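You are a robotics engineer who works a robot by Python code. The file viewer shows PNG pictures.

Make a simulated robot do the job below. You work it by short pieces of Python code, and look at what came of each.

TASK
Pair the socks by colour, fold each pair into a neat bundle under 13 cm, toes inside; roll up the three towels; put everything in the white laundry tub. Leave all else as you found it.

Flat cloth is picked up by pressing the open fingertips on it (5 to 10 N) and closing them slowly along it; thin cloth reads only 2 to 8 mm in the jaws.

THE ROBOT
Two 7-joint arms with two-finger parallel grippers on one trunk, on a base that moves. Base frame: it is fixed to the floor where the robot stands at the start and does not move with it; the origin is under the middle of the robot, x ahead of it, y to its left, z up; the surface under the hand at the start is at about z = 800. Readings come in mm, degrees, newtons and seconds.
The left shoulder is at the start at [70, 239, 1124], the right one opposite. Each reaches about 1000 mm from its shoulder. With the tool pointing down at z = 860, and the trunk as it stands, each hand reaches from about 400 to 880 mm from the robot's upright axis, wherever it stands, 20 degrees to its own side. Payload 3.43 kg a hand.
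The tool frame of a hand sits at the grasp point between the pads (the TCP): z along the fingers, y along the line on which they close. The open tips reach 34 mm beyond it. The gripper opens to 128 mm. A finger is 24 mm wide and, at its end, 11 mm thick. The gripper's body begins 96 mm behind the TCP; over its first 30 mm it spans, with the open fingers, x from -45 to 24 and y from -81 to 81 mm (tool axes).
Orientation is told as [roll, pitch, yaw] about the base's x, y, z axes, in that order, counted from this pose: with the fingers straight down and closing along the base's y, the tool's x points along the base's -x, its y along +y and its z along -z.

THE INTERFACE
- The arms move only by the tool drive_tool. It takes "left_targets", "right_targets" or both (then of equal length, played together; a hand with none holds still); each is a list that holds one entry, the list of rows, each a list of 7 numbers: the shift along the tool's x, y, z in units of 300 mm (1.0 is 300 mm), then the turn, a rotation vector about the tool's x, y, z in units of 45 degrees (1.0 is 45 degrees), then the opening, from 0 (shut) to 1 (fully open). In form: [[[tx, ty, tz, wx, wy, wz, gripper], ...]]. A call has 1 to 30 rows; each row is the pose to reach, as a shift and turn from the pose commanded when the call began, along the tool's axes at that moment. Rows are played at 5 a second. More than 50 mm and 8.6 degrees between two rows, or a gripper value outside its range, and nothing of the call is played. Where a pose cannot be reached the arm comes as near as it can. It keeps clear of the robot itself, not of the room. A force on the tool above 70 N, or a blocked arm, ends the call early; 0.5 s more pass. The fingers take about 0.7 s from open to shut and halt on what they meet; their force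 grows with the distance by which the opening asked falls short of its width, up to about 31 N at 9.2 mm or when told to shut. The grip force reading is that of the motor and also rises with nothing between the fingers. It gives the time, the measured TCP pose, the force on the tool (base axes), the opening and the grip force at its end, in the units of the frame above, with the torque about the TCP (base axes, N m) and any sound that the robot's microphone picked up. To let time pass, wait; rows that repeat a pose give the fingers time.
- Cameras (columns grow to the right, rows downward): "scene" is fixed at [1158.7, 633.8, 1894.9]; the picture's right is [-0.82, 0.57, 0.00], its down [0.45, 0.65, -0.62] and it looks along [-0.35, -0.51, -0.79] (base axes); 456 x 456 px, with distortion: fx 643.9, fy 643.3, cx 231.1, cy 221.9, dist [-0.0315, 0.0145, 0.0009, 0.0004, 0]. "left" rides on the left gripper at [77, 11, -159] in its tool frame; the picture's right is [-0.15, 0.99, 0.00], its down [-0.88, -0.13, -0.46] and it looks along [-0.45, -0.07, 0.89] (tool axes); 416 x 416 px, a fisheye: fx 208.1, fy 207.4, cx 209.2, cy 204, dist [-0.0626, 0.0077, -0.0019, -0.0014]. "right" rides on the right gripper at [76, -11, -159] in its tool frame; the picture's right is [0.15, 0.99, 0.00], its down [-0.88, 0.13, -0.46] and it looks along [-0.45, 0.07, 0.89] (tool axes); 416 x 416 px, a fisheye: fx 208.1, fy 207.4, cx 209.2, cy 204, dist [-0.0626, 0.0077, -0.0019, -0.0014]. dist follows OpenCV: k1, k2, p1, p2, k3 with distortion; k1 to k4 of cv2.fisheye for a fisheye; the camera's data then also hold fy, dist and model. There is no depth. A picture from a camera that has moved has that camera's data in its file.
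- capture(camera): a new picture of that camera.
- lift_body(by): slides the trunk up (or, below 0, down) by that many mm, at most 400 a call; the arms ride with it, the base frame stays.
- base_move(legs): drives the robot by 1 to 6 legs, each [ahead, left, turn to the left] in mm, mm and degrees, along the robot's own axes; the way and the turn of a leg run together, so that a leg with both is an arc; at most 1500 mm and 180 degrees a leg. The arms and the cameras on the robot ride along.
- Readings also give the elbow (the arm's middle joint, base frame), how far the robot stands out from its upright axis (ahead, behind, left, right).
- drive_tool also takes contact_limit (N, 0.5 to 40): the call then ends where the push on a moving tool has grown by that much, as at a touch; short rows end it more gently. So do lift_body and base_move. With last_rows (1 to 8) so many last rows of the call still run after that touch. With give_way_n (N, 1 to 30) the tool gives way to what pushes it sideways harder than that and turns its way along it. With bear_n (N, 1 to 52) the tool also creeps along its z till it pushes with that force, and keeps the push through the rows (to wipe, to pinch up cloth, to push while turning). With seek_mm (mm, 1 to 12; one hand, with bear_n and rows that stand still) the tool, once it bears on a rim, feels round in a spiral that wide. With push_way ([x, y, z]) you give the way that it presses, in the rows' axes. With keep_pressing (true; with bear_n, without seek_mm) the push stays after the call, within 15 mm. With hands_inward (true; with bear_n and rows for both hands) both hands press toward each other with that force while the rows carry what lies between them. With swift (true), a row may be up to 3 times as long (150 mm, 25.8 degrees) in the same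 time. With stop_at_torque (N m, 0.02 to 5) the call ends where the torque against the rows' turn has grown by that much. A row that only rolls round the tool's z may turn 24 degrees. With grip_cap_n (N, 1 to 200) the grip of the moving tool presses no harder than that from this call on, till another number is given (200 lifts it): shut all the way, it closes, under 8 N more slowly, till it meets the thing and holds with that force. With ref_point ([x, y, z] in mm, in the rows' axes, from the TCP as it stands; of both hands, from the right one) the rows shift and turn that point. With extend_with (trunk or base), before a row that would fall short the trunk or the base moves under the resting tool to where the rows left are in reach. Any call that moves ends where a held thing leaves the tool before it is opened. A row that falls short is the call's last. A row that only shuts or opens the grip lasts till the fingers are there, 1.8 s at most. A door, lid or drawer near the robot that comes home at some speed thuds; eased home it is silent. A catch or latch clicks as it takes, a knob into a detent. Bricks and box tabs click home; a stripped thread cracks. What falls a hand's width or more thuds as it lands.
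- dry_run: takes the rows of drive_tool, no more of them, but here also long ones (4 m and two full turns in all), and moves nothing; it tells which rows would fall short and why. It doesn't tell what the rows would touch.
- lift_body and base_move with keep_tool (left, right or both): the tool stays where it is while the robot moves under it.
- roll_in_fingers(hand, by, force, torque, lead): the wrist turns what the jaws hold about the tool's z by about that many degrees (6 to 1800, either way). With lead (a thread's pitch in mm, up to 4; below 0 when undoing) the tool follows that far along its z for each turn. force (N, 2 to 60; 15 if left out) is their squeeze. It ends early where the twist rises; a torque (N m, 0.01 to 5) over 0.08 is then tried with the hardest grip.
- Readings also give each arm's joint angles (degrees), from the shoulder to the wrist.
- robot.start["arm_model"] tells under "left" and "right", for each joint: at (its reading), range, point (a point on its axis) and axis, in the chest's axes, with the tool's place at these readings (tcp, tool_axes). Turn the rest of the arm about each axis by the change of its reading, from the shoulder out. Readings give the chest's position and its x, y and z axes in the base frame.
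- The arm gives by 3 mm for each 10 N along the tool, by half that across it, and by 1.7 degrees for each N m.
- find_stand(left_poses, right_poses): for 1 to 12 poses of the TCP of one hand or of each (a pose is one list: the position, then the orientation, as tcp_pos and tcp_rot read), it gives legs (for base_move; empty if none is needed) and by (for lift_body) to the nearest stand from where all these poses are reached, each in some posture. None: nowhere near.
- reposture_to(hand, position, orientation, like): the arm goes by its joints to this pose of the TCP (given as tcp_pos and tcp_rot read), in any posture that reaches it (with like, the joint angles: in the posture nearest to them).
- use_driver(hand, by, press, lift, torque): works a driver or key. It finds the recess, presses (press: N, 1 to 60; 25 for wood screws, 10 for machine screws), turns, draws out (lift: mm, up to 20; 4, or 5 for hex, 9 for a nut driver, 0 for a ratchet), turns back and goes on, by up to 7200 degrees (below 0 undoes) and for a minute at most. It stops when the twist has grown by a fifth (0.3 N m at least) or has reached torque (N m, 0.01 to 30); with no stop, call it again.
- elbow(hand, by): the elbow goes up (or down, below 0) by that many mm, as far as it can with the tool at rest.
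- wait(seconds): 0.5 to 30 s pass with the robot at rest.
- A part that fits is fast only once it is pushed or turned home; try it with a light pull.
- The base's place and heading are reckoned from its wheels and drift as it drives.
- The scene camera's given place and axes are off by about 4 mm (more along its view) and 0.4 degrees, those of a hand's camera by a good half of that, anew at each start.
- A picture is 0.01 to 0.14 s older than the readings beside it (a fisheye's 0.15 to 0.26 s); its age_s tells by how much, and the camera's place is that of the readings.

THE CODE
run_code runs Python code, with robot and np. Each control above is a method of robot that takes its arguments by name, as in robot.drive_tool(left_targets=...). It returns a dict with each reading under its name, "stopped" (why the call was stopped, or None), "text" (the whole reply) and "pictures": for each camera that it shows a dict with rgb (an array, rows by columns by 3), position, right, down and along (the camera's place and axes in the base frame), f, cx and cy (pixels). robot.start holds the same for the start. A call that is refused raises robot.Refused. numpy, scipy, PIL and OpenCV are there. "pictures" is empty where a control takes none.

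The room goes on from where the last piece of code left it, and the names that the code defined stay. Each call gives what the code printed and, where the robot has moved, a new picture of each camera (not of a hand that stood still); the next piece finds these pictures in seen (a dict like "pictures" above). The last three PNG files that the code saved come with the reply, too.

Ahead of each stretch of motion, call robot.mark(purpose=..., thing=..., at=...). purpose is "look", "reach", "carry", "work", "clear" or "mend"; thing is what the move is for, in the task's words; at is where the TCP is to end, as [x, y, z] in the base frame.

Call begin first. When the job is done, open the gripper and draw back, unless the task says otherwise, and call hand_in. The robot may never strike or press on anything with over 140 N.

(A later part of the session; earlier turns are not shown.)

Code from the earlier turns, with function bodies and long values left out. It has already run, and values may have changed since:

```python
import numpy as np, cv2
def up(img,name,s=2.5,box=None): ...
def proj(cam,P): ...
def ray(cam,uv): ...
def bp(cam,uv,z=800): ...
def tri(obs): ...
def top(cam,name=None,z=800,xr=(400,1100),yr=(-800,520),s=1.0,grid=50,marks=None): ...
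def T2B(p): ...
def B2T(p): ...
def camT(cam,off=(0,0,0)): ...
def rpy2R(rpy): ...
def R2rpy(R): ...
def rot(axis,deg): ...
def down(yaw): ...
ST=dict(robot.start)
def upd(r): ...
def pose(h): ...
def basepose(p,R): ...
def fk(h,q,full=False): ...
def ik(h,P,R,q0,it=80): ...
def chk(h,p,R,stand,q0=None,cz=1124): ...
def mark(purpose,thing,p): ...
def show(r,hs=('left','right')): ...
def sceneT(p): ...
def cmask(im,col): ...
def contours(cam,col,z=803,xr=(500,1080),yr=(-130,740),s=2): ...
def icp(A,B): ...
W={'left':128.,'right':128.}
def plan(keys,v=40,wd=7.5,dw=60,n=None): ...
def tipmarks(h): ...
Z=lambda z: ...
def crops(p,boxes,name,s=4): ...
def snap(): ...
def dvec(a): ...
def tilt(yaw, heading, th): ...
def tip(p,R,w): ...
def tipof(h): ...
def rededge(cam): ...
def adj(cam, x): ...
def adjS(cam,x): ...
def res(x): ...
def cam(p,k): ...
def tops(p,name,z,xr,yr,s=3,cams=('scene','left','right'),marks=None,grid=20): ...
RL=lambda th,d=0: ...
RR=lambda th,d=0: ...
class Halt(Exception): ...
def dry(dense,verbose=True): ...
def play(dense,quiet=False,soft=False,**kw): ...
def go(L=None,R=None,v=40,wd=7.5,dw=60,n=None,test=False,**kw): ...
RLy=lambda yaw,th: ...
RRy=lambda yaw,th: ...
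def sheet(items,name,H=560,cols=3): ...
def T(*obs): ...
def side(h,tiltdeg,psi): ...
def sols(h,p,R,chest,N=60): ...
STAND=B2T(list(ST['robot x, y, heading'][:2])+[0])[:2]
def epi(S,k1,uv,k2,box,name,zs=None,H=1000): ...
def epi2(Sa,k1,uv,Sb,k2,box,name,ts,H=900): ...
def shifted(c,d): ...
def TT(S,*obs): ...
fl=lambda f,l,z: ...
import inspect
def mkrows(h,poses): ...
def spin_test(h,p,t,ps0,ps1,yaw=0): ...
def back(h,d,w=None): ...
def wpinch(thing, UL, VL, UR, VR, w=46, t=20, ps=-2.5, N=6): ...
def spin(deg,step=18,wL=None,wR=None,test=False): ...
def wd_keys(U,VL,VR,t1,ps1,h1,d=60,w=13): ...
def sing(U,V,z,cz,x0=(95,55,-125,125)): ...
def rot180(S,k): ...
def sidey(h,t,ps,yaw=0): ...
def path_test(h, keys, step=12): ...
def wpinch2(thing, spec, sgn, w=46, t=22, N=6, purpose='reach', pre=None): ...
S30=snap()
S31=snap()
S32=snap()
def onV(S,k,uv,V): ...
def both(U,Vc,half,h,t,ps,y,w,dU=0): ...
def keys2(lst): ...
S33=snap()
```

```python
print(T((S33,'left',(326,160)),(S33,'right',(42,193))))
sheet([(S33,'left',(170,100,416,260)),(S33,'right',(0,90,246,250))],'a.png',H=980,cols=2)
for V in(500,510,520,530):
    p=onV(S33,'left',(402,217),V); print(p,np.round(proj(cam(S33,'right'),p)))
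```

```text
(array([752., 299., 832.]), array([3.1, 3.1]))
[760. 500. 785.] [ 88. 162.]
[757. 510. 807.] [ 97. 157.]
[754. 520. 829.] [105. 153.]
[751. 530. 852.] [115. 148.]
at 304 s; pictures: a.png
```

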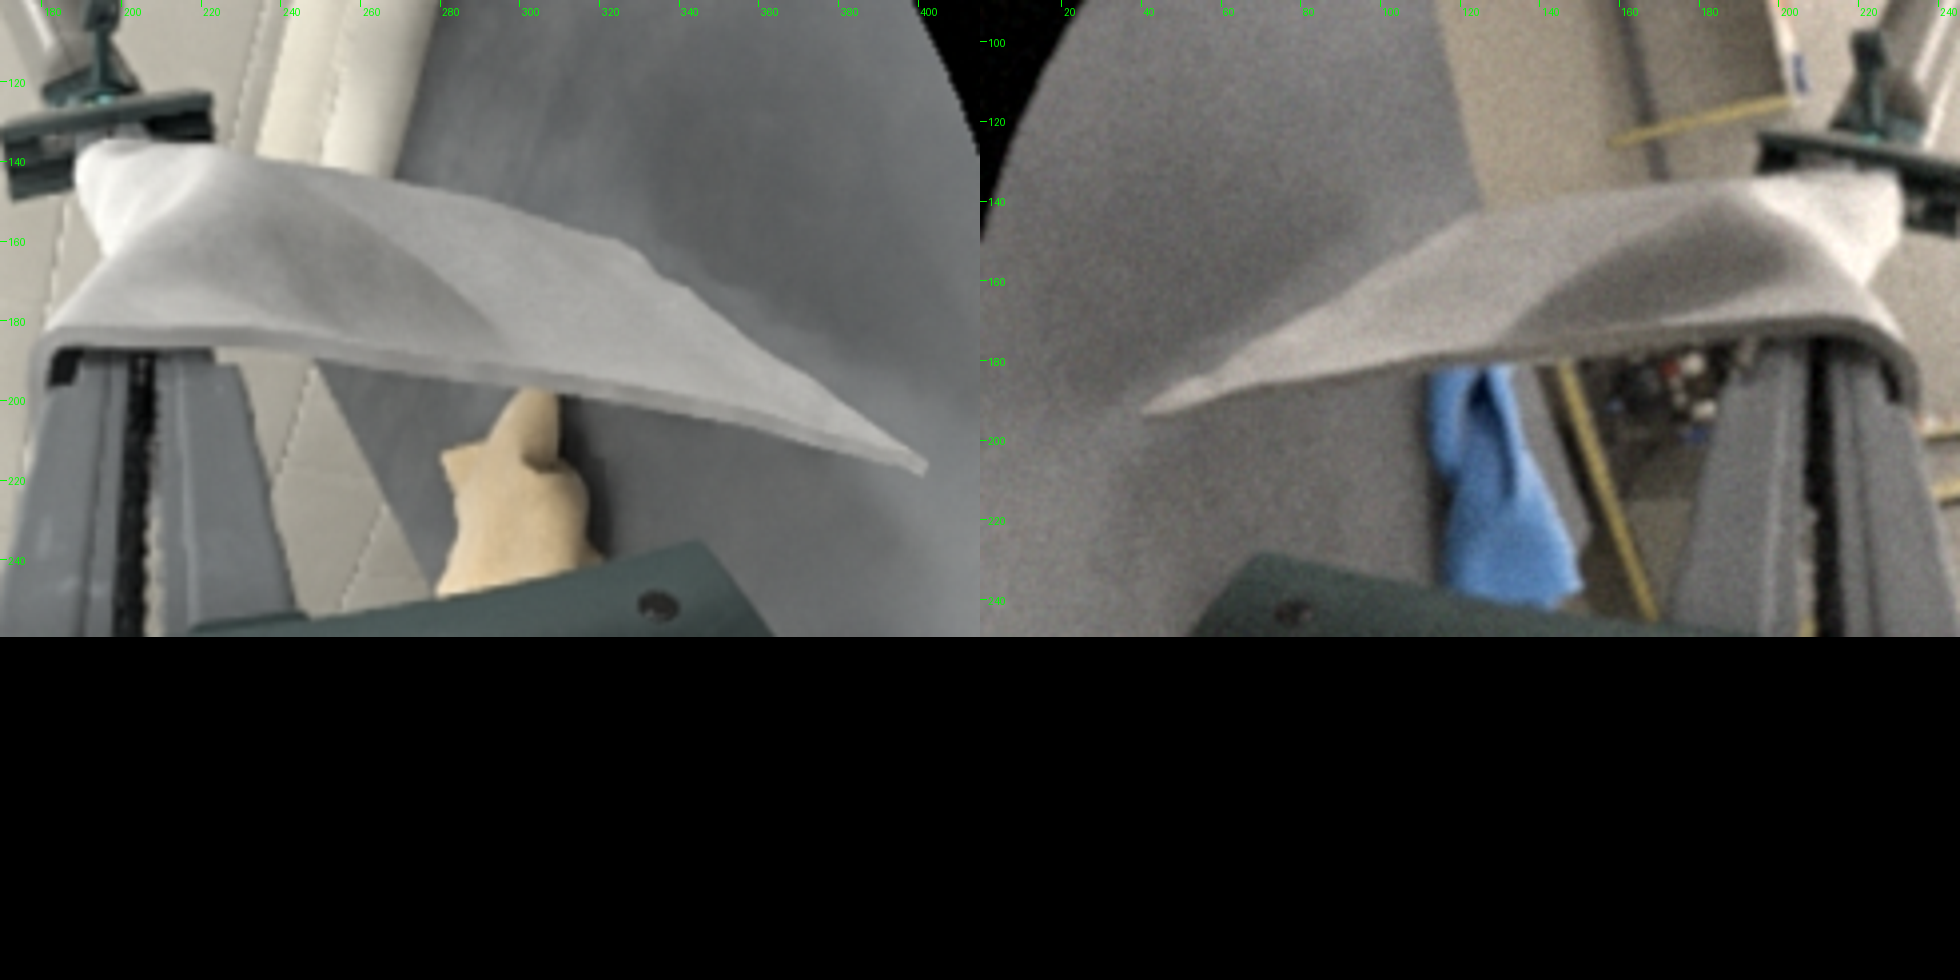

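```python
tops(S31,'a.png',803,(660,860),(200,560),s=2.5,grid=20,cams=('scene',))
tops(S30,'b.png',803,(520,860),(200,560),s=1.7,grid=20,marks=[np.array([768,450,815]),np.array([783,290.5,815])])
tops(S33,'c.png',1095,(720,860),(200,560),s=4,grid=20,cams=('scene',),marks=tipmarks('left')+tipmarks('right'))
print(T((S33,'left',(402,217)),(S33,'right',(121,143))))
```

```text
(array([747., 538., 868.]), array([1.2, 1.2]))
at 304 s; pictures: a.png, b.png, c.png
```

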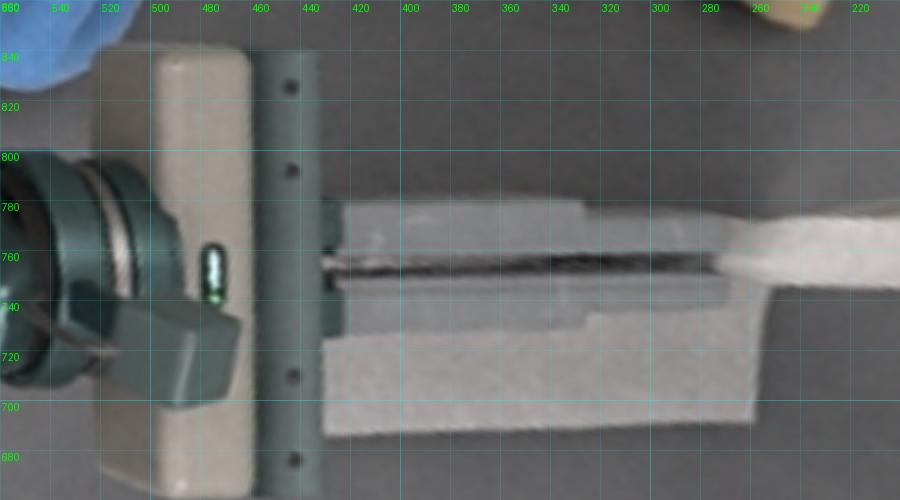

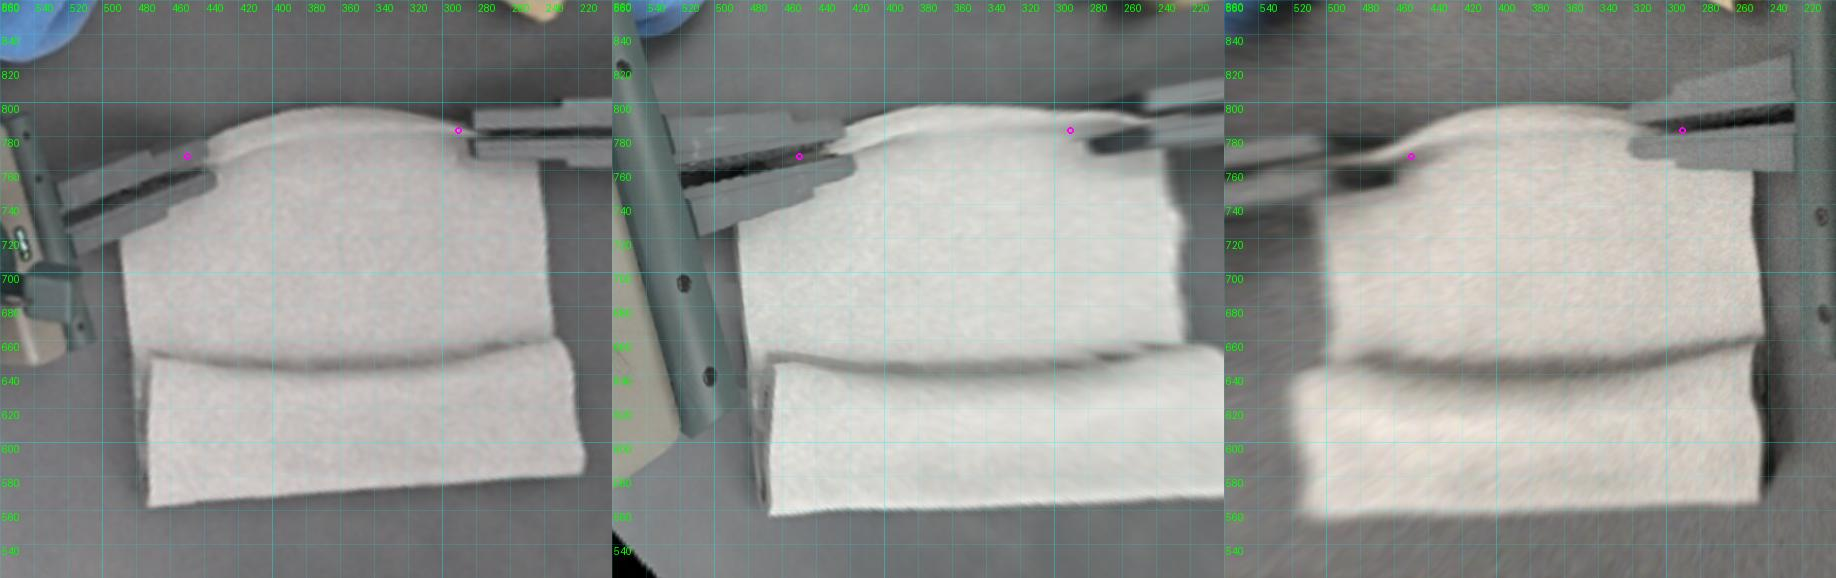

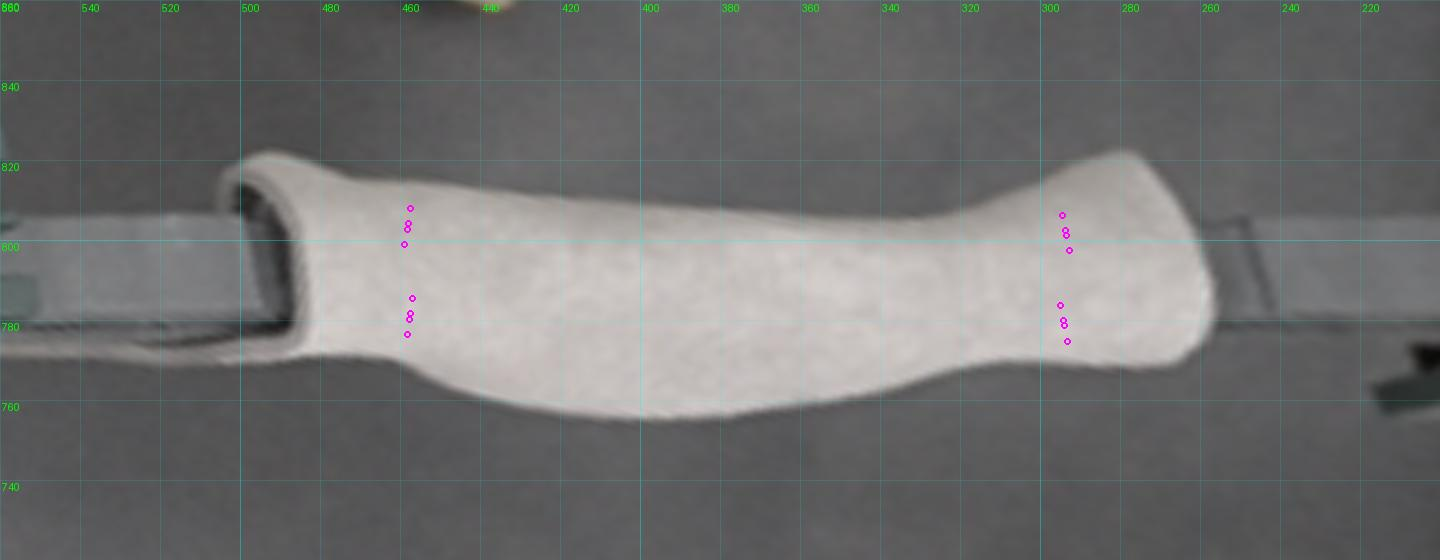

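```python
y,ps,U,Vc=16,358,606,364
K=[both(868,370,84,275,3,280,0,0),both(860,366,84,243,4,282,1,0),both(U+100,Vc,83,112,10,312,10,0),both(U+26,Vc,81,45,18,ps-14,y,0),both(U,Vc,81,22,20,ps,y,0)]
def wd2(U,Vc,half,y,ps,h=21,t=20,d=62,w=12):
    s=np.tan(np.radians(y))
    return [both(U,Vc,half,h,t,ps,y,w),both(U-d*s,Vc,half+d,h,t,ps-4,y,w)]
ok=go(**keys2(K+wd2(U,Vc,81,y,ps)),v=30,test=True)
if ok:
    mark('work','grey towel',K[-1][0][0])
    r=go(**keys2(K),v=[22,18,30,24,16])
    S34=snap()
    sheet([(S34,'scene',(160,190,400,430)),(S34,'left',(60,60,360,360)),(S34,'right',(60,60,360,360))],'a.png',H=660)
    tops(S34,'b.png',810,(520,880),(180,560),s=1.7,grid=20,cams=('scene',),marks=tipmarks('left')+tipmarks('right'))
```

```text
20 rows; every row is in reach
t 308.3 stopped None
  left [597.6 475.6 835.4] [-5.8 70.5 99.8] w 4.6 g 31.0 F [0.2 3.  5.4] q [ 47.  67. -83. 136.  70. -10. 162.]
  right [597.8 252.1 833.8] [  5.7  70.3 -99.8] w 4.0 g 30.8 F [-1.   1.1  1.6] q [  80.   66. -123.  135.   96.    7.  139.]
at 308 s; pictures: scene, right, left, a.png, b.png
```

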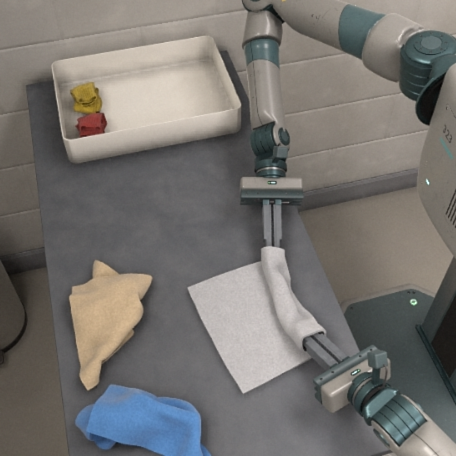

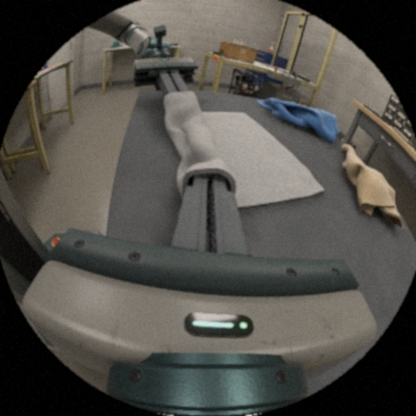

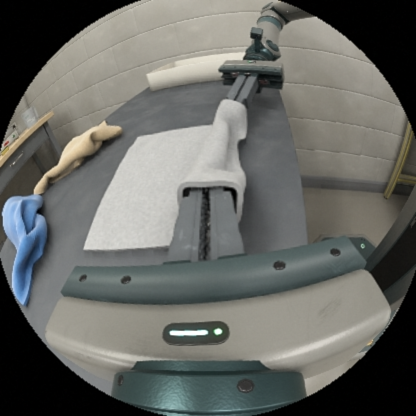

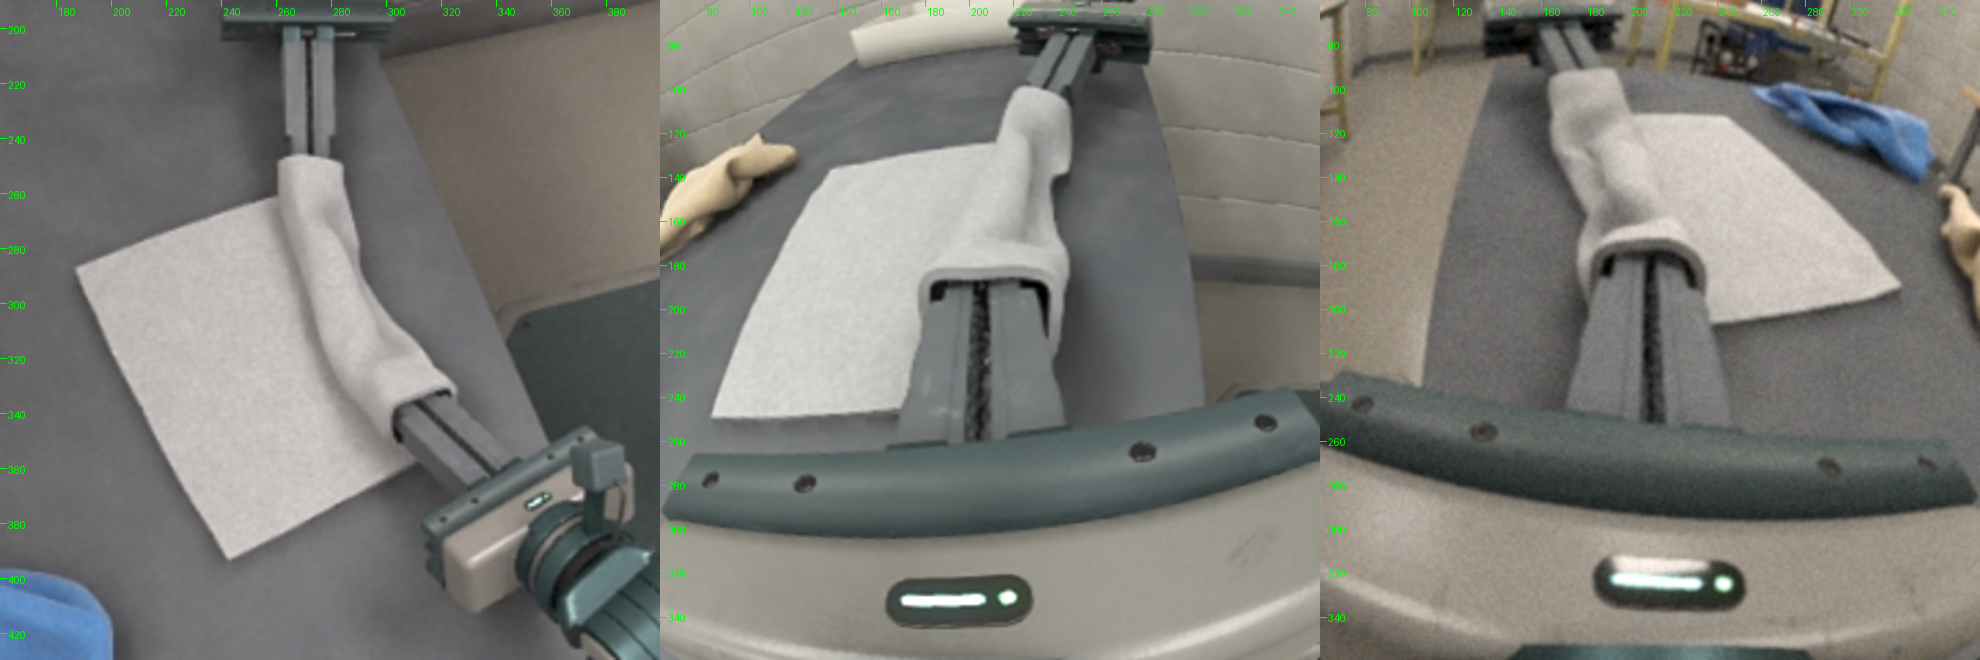

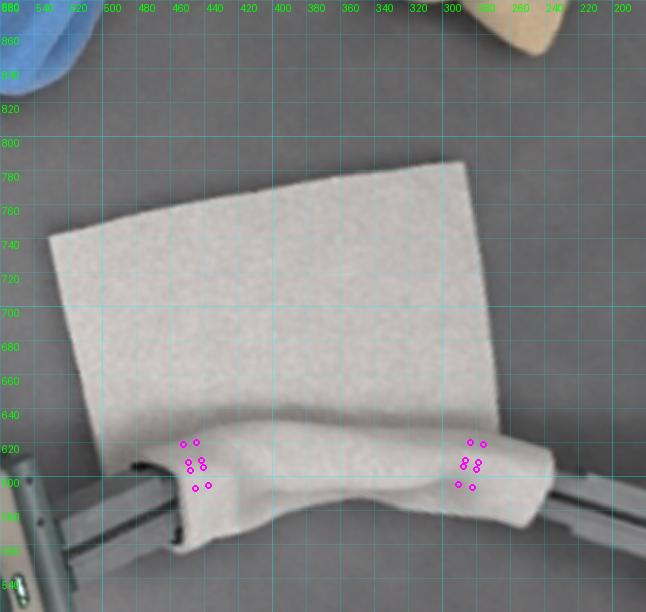

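```python
for t,y,ps,U in[(29,16,443,606),(29,20,443,606),(29,24,443,606),(29,12,430,606),(27,22,430,620),(29,22,443,630)]:
    R=[tip((U,283,828),sidey('right',t-2,375,y),0),tip((U,283,828),sidey('right',t,395,y),0),tip((U,283,827),sidey('right',t,ps,y),0)]
    s=np.tan(np.radians(y))
    R+=[tip((U,283,827),sidey('right',t,ps,y),12),tip((U-60*s,223,827),sidey('right',t,ps-4,y),12)]
    print(t,y,ps,U); d=plan({'right':R},20,7.5,60,None)
    tx=robot.dry_run(right_targets=[mkrows('right',d['right'])])['text']; print('  ',len(d['right']),tx[:170])
```

```text
29 16 443 606
   15 every row is in reach
29 20 443 606
   16 every row is in reach
29 24 443 606
   16 right hand would fall short: row 4, 5, 6, 7, 8, 9, 10, 11, 12, 13, 14, 15, 16 (row 4: joint 4 at its end (1 is at the shoulder); short by 2.0 mm and 4.0 degrees; the last
29 12 430 606
   13 every row is in reach
27 22 430 620
   14 every row is in reach
29 22 443 630
   16 every row is in reach
at 308 s; pictures: scene
```

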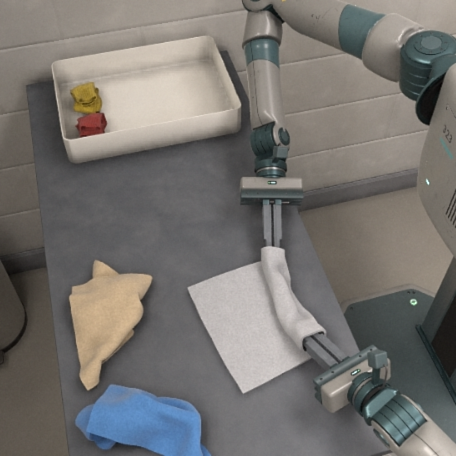

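```python
t,y,ps,U=29,15,443,606
R=[tip((U,284,830),sidey('right',t-2,375,y),0),tip((U,285,830),sidey('right',t,395,y),0),tip((U,285,827),sidey('right',t,ps,y),0)]
mark('work','grey towel',R[-1][0])
r=go(R=R,v=20,wd=8.2)
print({k:np.round(B2T(ST[k])) for k in ST if 'elbow' in k})
S35=snap()
sheet([(S35,'scene',(160,190,400,430)),(S35,'left',(60,60,360,360)),(S35,'right',(60,60,360,360))],'a.png',H=660)
tops(S35,'b.png',810,(520,880),(180,560),s=1.7,grid=20,cams=('scene',),marks=tipmarks('left')+tipmarks('right'))
```

```text
t 311.2 stopped None
  right [596.8 256.5 843.3] [-60.7   6.2 168.2] w 4.0 g 31.1 F [-0.8  1.3 -1.8] q [  97.   60. -136.  140.  163.   10.  165.]
{'left_elbow': array([403., 992., 992.]), 'right_elbow': array([ 488., -231., 1129.])}
at 311 s; pictures: scene, right, a.png, b.png
```

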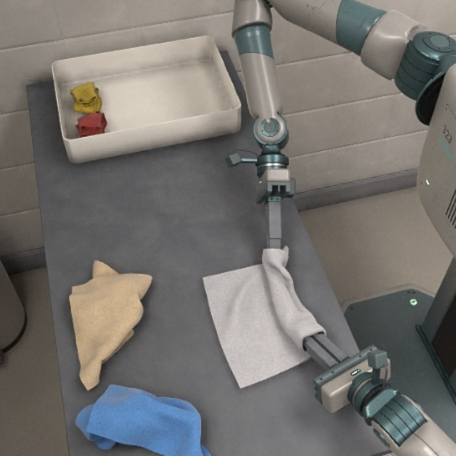

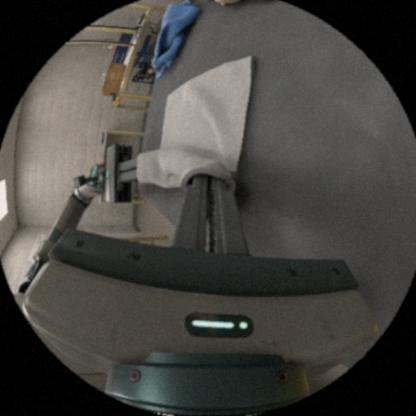

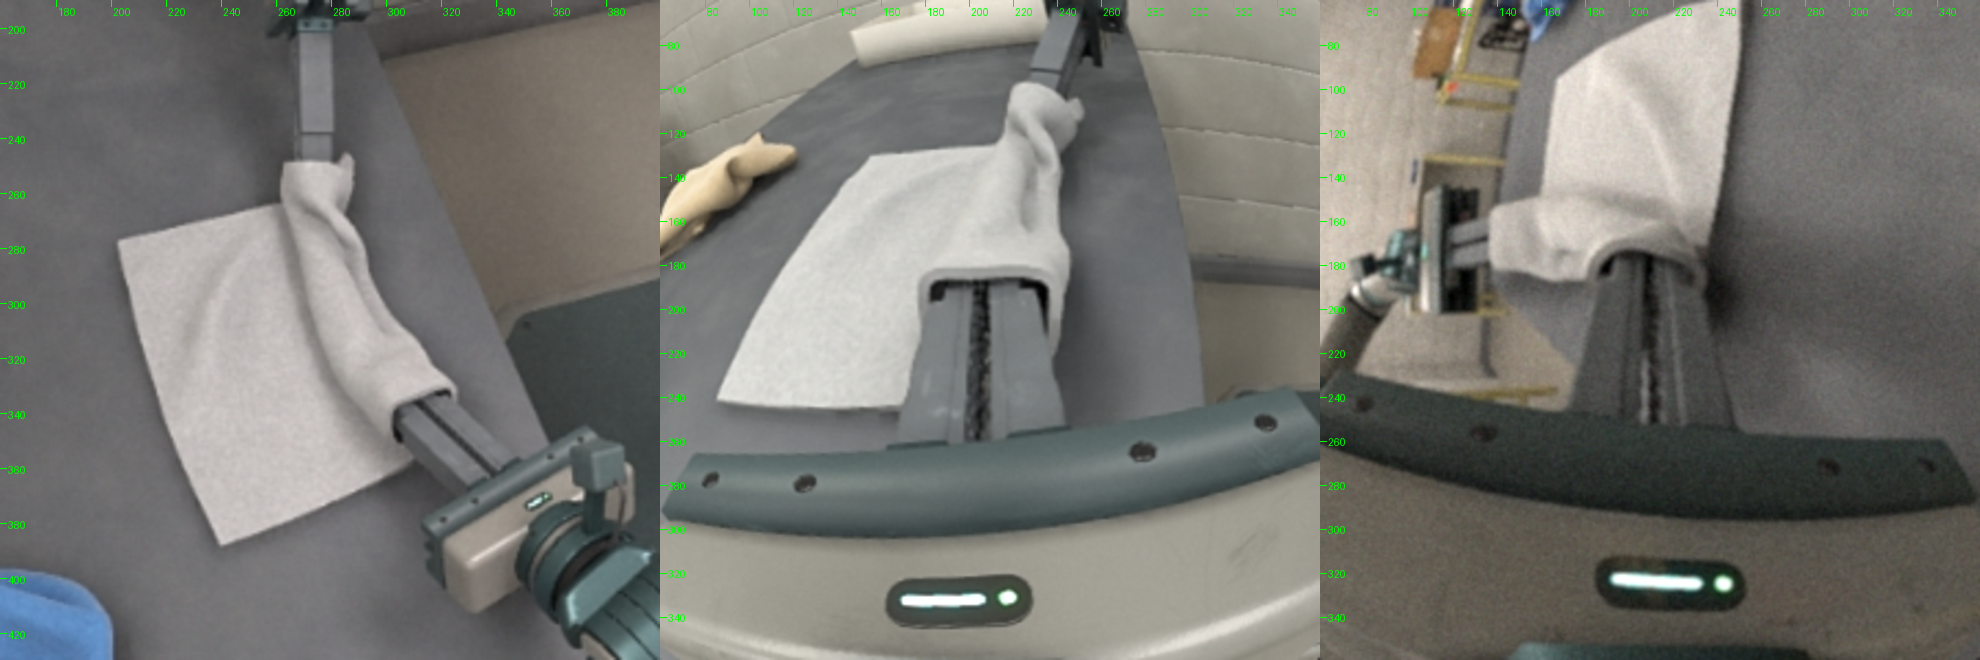

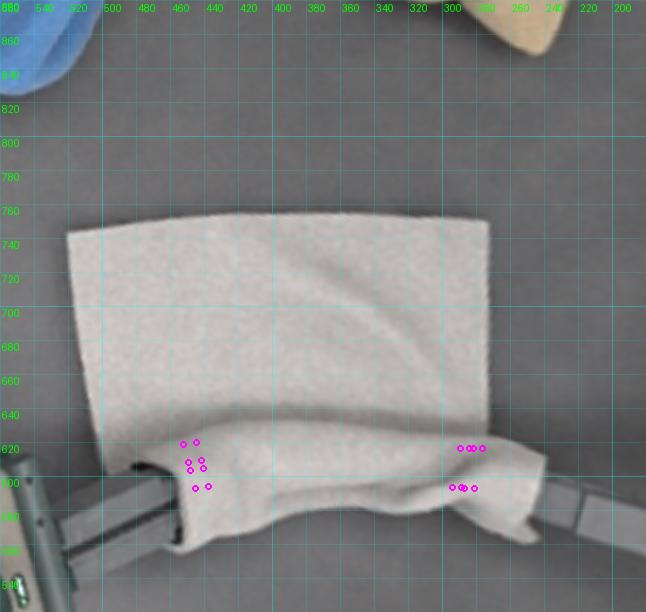

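```python
def slide(h,d,w,dz=0,dps=0):
    p,R=pose(h); z=R[:,2].copy(); z[2]=0; z/=abs(z[1])
    Rn=R@rot('z',dps*(1 if h=='right' else -1))
    return tip(p+34*R[:,2]-z*d+Z(dz),Rn,w)
L=[slide('left',0,14,1),slide('left',12,9,1),slide('left',66,9,0,-3)]
R=[slide('right',0,14,1),slide('right',12,9,0),slide('right',66,9,-2,-3)]
mark('clear','grey towel',L[-1][0])
r=go(L=L,R=R,n=[2,2,3],v=25)
S36=snap()
sheet([(S36,'scene',(160,190,400,430)),(S36,'left',(100,70,320,290)),(S36,'right',(100,70,320,290))],'a.png',H=660)
tops(S36,'b.png',815,(520,800),(180,580),s=1.6,grid=20,marks=tipmarks('left')+tipmarks('right'))
```

```text
t 315.5 stopped None
  left [578.2 541.2 834.2] [-13.2  69.6  91.7] w 6.0 g 6.8 F [-1.7  2.8  0.8] q [ 29.  76. -65. 135. 123. -14. 104.]
  right [579.4 190.5 841.2] [-60.1   8.3 169.8] w 8.0 g 0.1 F [-0.3  1.2 -1.7] q [ 106.   72. -146.  138.  159.   -2.  160.]
at 316 s; pictures: scene, right, left, a.png, b.png
```

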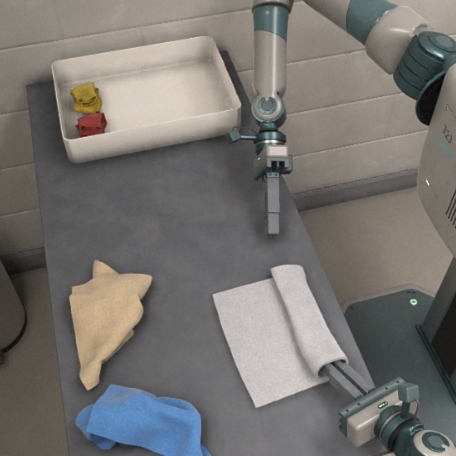

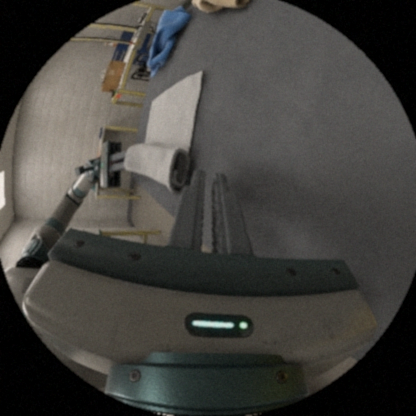

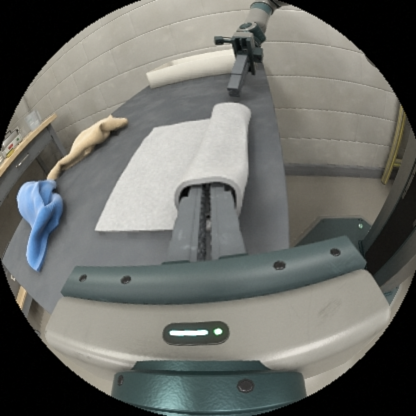

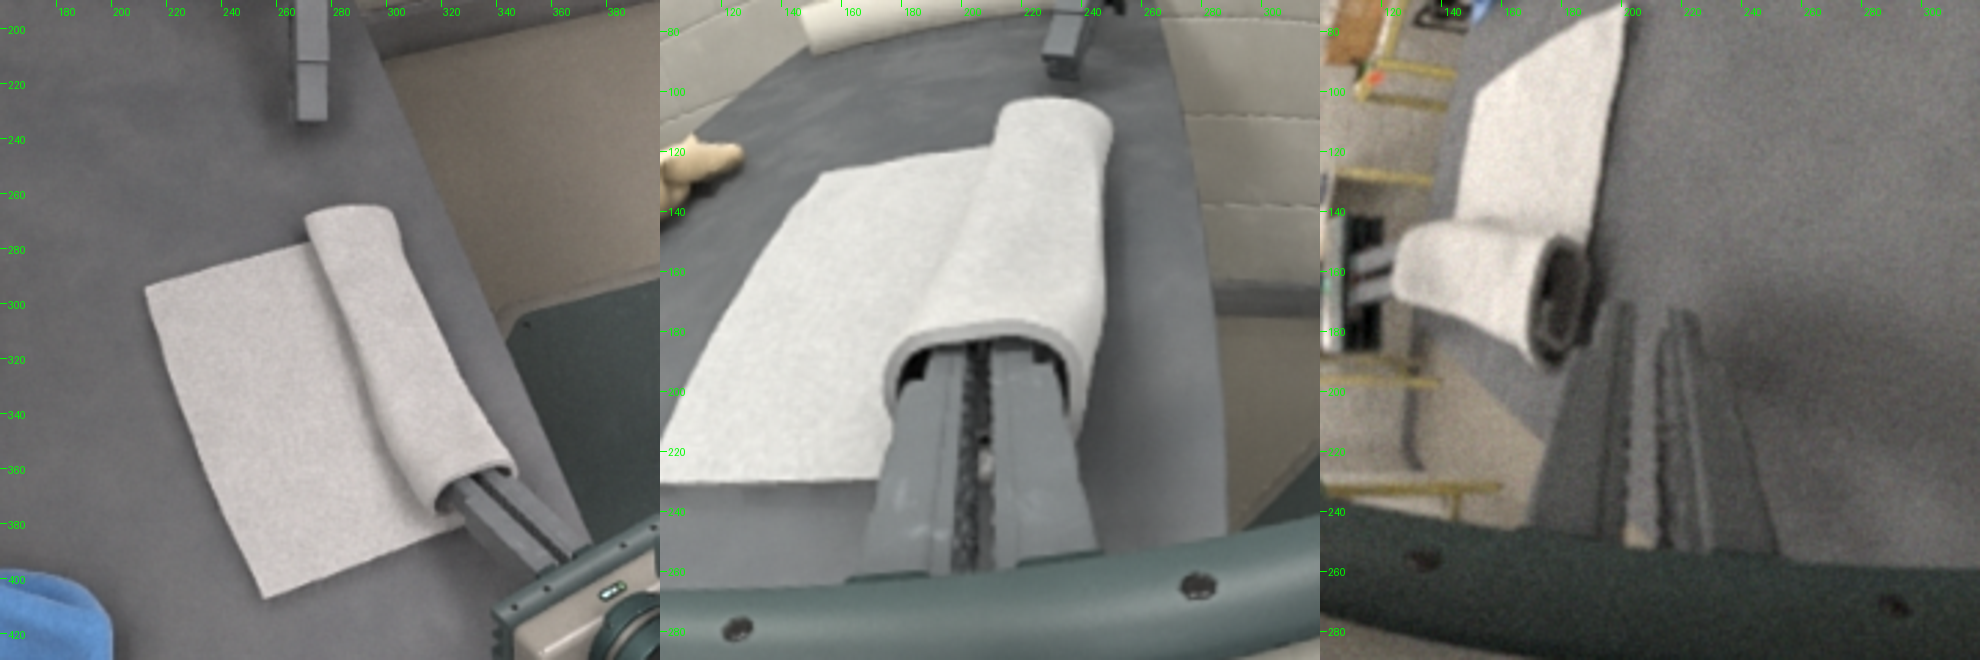

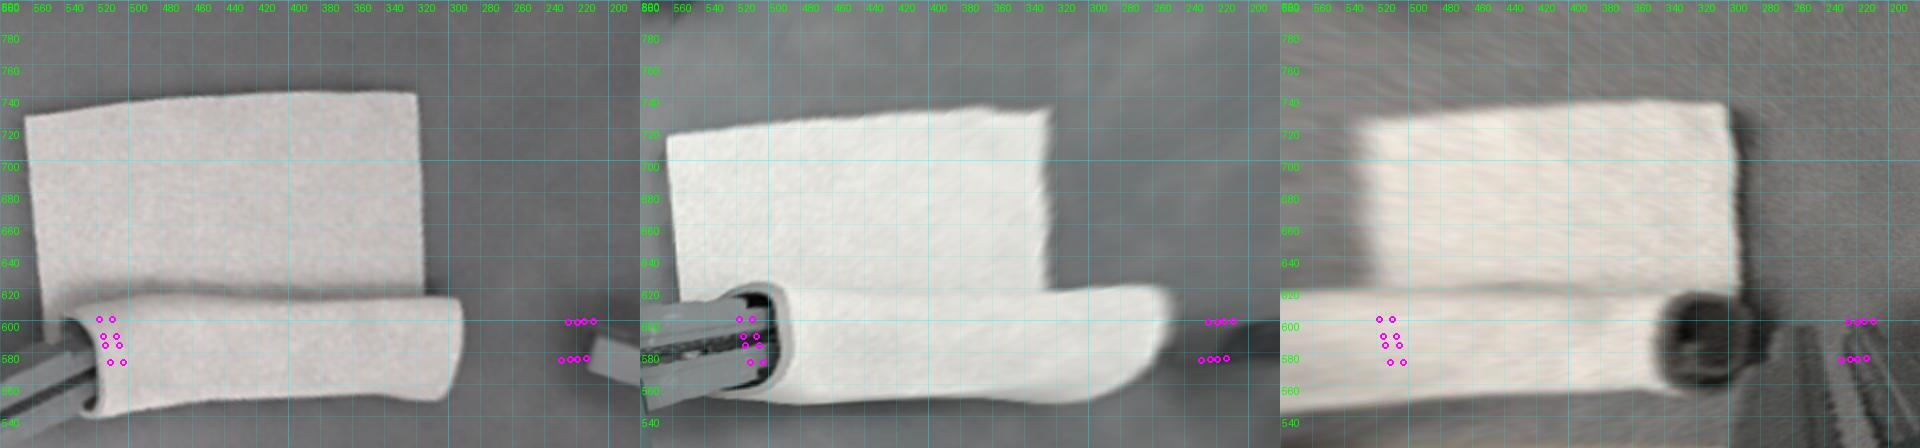

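```python
def spin1(h,deg,step=22,w=None,test=False):
    N=int(np.ceil(abs(deg)/step))+1
    inc=np.ones(N); inc[0]=inc[-1]=0.5; a=np.cumsum(inc)/inc.sum()*deg
    s=-1 if h=='left' else 1; w=W[h] if w is None else w
    rows={h+'_targets':[[[0,0,0,0,0,float(s*x/45),float(np.interp(i+1,[0,N],[W[h],w])/128)] for i,x in enumerate(a)]]}
    t=robot.dry_run(**rows)['text']
    if test or 'every row is in reach' not in t:
        print(t[:600])
        if not test: raise Halt('dry')
        return
    r=upd(robot.drive_tool(**rows)); W[h]=w
    show(r,[h]); print({k:np.round(B2T(ST[k])) for k in ST if 'elbow' in k})
    if r['stopped']: raise Halt(r['stopped'])
    return r
print(tipof('right'))
spin1('right',-395,w=14,test=True)
```

```text
[587.05628715 219.0540099  824.42893988]
every row is in reach
at 316 s; pictures: scene
```

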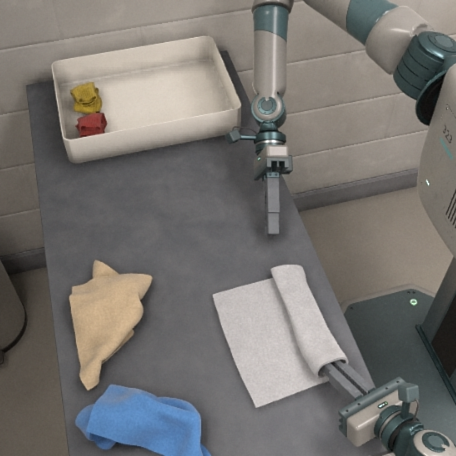

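```python
mark('reach','grey towel',(584,317,829))
go(R=[tip((590,230,850),sidey('right',27,420,14),14)],wd=8.2,quiet=True)
r=spin1('right',-375,w=40)
```

```text
t 323.4 stopped None
  right [583.1 200.9 866. ] [ -54.3   39.2 -169.7] w 40.6 g 0.1 F [-1.3  0.7 -1.5] q [   4.   63.  -18.  139.   93.  -45. -170.]
{'left_elbow': array([ 332., 1019., 1018.]), 'right_elbow': array([ 300., -246.,  923.])}
at 323 s; pictures: scene, right
```

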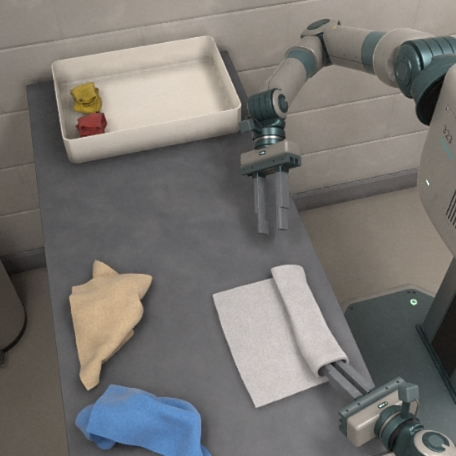

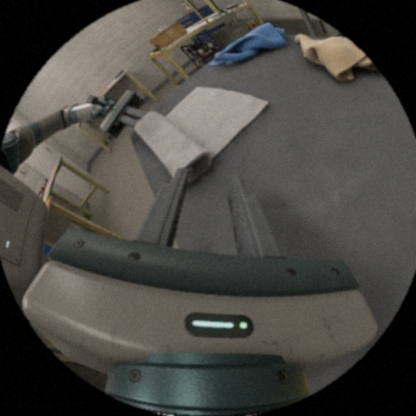

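```python
def simjoint(h,q0,q1,n=11):
    CH=B2T(ST['chest position']); off=pose(h)[0]-fk(h,ST[h+'_joint angles'])[0]
    for f in np.linspace(0,1,n):
        q=np.array(q0)*(1-f)+np.array(q1)*f; p,R,pts,axs=fk(h,q,True); p=p+off
        body=[p+R@np.array(v) for v in[(x,y,z) for x in(-45,24) for y in(-81,81) for z in(-96,-126)]+[(100,0,-159)]+[(x,y,34) for x in(-12,12) for y in(-35,35)]]
        print(round(f,1),'tip',np.round(p+34*R[:,2]),'minz',round(min(b[2] for b in body)),'elb',np.round(pts[3]+off))
q0=ST['right_joint angles']
p,R,_=tip((590,262,885),side('right',20,0),0)
q1=chk('right',np.round(p),R,STAND,[66,66,-95,132,-25,22,-100])
simjoint('right',q0,q1)
```

```text
right [590. 230. 897.] [  78.   71. -104.  131.  -32.   26.  -86.] 0.1 0.0 elbow [ 416. -262. 1083.]
0.0 tip [591. 230. 851.] minz 821 elb [ 302. -247.  920.]
0.1 tip [638. 232. 854.] minz 826 elb [ 325. -248.  928.]
0.2 tip [676. 234. 868.] minz 841 elb [ 347. -249.  939.]
0.3 tip [703. 240. 889.] minz 856 elb [ 366. -250.  953.]
0.4 tip [717. 248. 913.] minz 871 elb [ 382. -251.  968.]
0.5 tip [717. 260. 935.] minz 887 elb [ 396. -253.  985.]
0.6 tip [705. 272. 949.] minz 899 elb [ 406. -255. 1003.]
0.7 tip [682. 281. 951.] minz 907 elb [ 414. -257. 1022.]
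0.8 tip [653. 285. 940.] minz 906 elb [ 419. -260. 1041.]
0.9 tip [623. 278. 916.] minz 898 elb [ 420. -262. 1060.]
1.0 tip [594. 259. 880.] minz 869 elb [ 420. -265. 1078.]
at 323 s; pictures: none, as the robot has not moved
```

```python
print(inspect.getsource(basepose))
pb,rb=basepose(p,R)
r=upd(robot.reposture_to(hand='right',position=pb,orientation=rb,like=[float(x) for x in q1])); show(r); print({k:np.round(B2T(ST[k])) for k in ST if 'elbow' in k})
S37=snap()
tops(S37,'b.png',815,(520,800),(220,620),s=1.6,grid=20,marks=tipmarks('left')+tipmarks('right'))
sheet([(S37,'scene',(180,200,400,430)),(S37,'left',(100,70,320,290)),(S37,'right',(100,70,320,290))],'a.png',H=660)
```

```text
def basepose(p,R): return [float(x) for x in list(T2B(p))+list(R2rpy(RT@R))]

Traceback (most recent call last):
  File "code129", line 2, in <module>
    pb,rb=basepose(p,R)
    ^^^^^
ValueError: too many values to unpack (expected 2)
at 323 s; pictures: none, as the robot has not moved
```

```python
def repo(h,p,R,like):
    b=basepose(p,R)
    r=upd(robot.reposture_to(hand=h,position=b[:3],orientation=b[3:],like=[float(x) for x in like])); show(r,[h]); print({k:np.round(B2T(ST[k])) for k in ST if 'elbow' in k}); return r
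r=repo('right',p,R,q1)
S37=snap()
tops(S37,'b.png',815,(520,800),(220,620),s=1.6,grid=20,marks=tipmarks('left')+tipmarks('right'))
sheet([(S37,'scene',(180,200,400,430)),(S37,'left',(100,70,320,290)),(S37,'right',(100,70,320,290))],'a.png',H=660)
```

```text
t 327.5 stopped None
  right [589.4 229.9 897. ] [  0.2  70.1 -90. ] w 40.6 g 0.0 F [-1.3  1.5 -1.8] q [  75.   72. -100.  132.  -36.   26.  -83.]
{'left_elbow': array([ 332., 1020., 1018.]), 'right_elbow': array([ 414., -266., 1075.])}
at 327 s; pictures: scene, right, b.png, a.png
```

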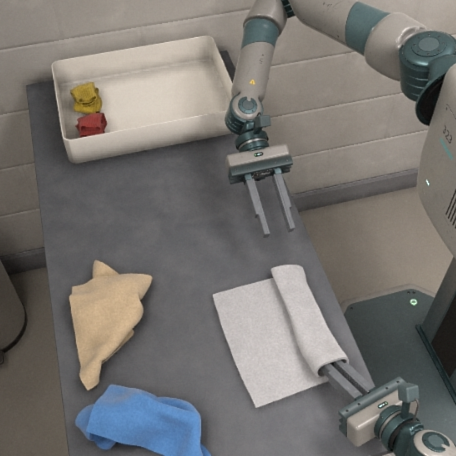

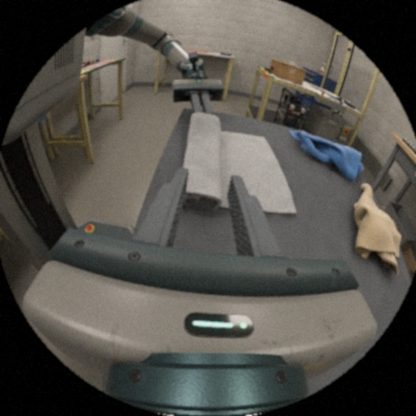

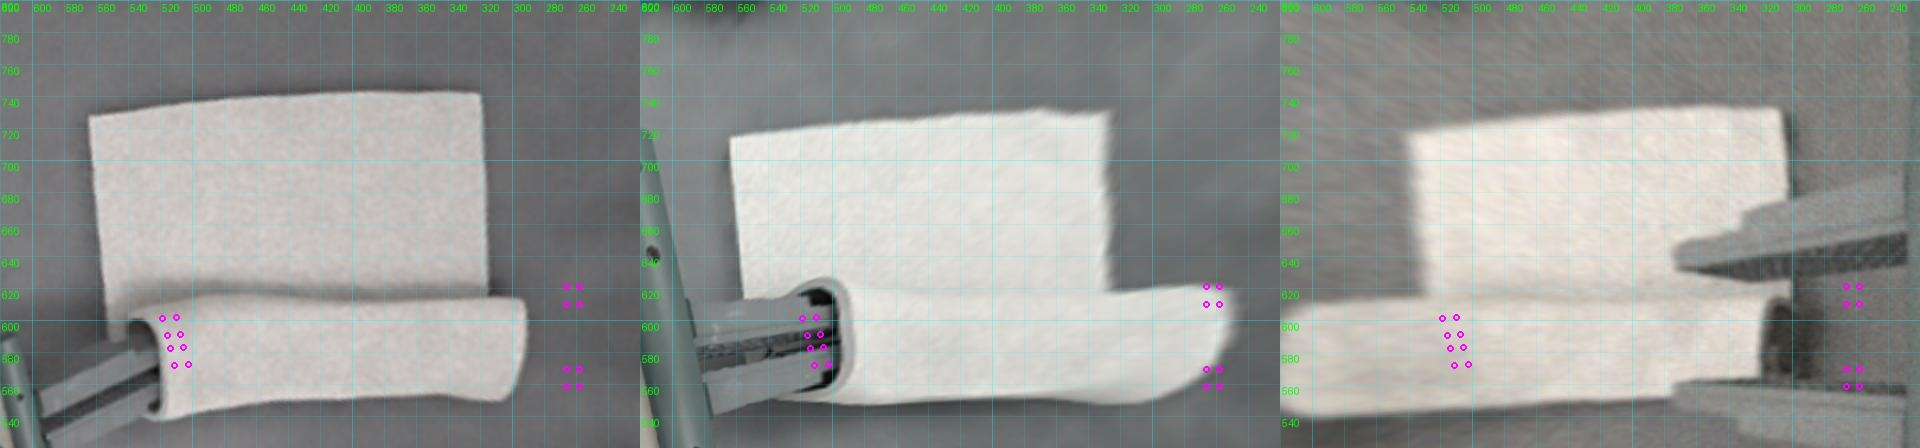

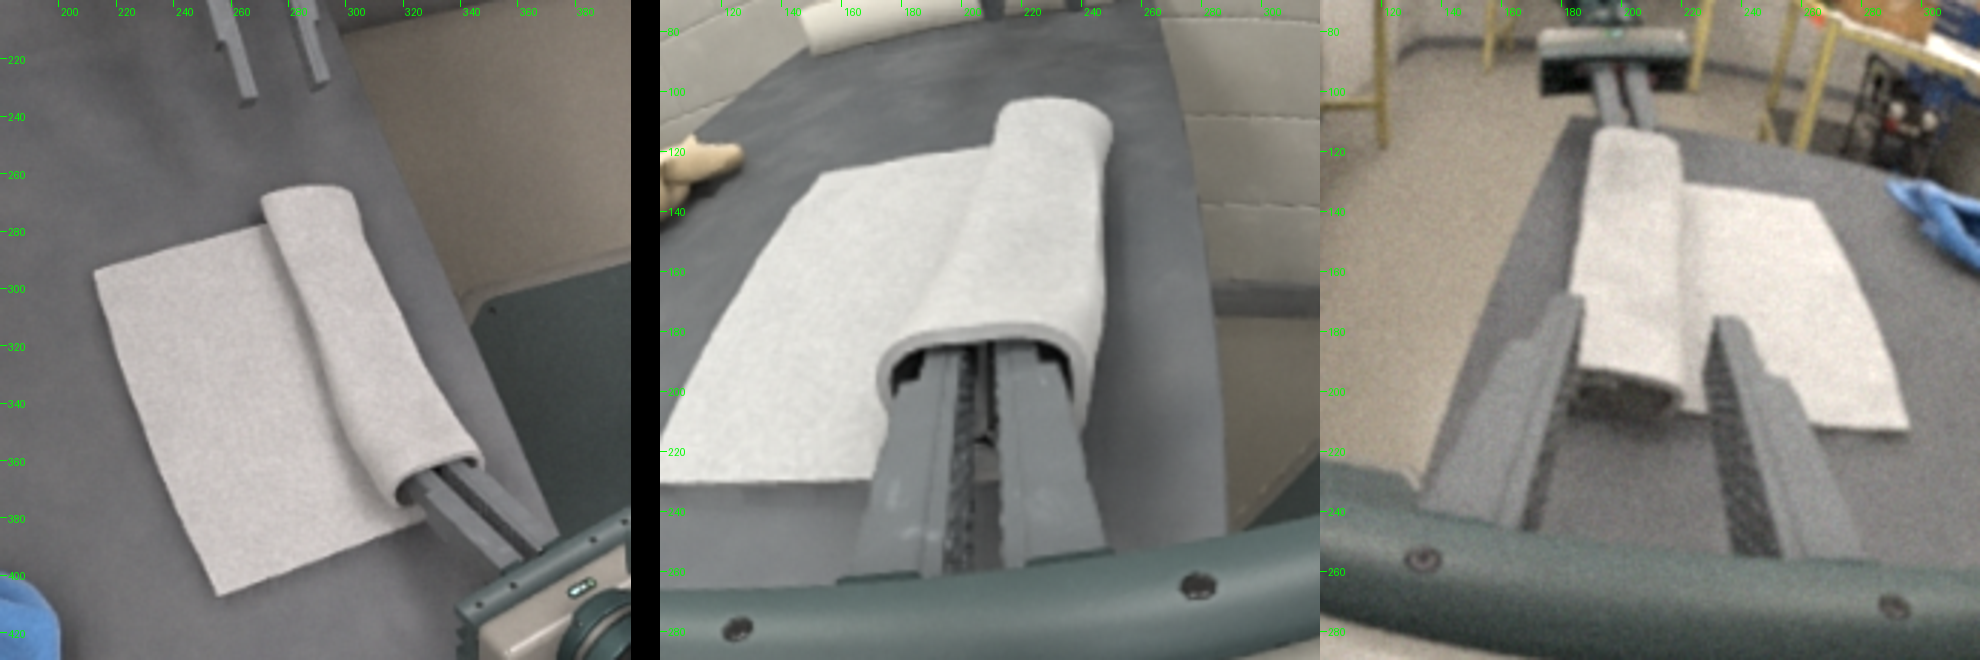

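```python
Rr=side('right',20,0)
R=[tip((586,335,852),Rr,76),tip((585,347,817),Rr,76)]
mark('reach','grey towel',R[-1][0])
go(R=R,v=[35,14],quiet=True)
go(R=[(None,None,20),(None,None,0),(None,None,0)],n=[4,1,1])
S38=snap()
L=[slide('left',0,14,1),slide('left',52,14,0)]
mark('clear','grey towel',L[-1][0])
r=go(L=L,n=[2,4],v=25)
S39=snap()
sheet([(S38,'right',(100,70,320,290)),(S39,'scene',(180,200,400,430)),(S39,'left',(100,70,320,290))],'a.png',H=660)
tops(S39,'b.png',815,(520,800),(220,620),s=1.6,grid=20,marks=tipmarks('left')+tipmarks('right'))
```

```text
t 337.2 stopped None
  right [584.5 315.4 828.4] [ -0.6  69.9 -90.4] w 15.6 g 31.1 F [-1.6  2.3  0.4] q [  70.   57. -107.  130.  -47.   11.  -78.]
t 339.2 stopped None
  left [563.3 593.2 834.3] [-13.2  69.8  91.7] w 13.6 g 0.1 F [-1.9  1.9 -0.2] q [ 11.  84. -49. 133. 150. -20.  75.]
at 339 s; pictures: scene, right, left, a.png, b.png
```

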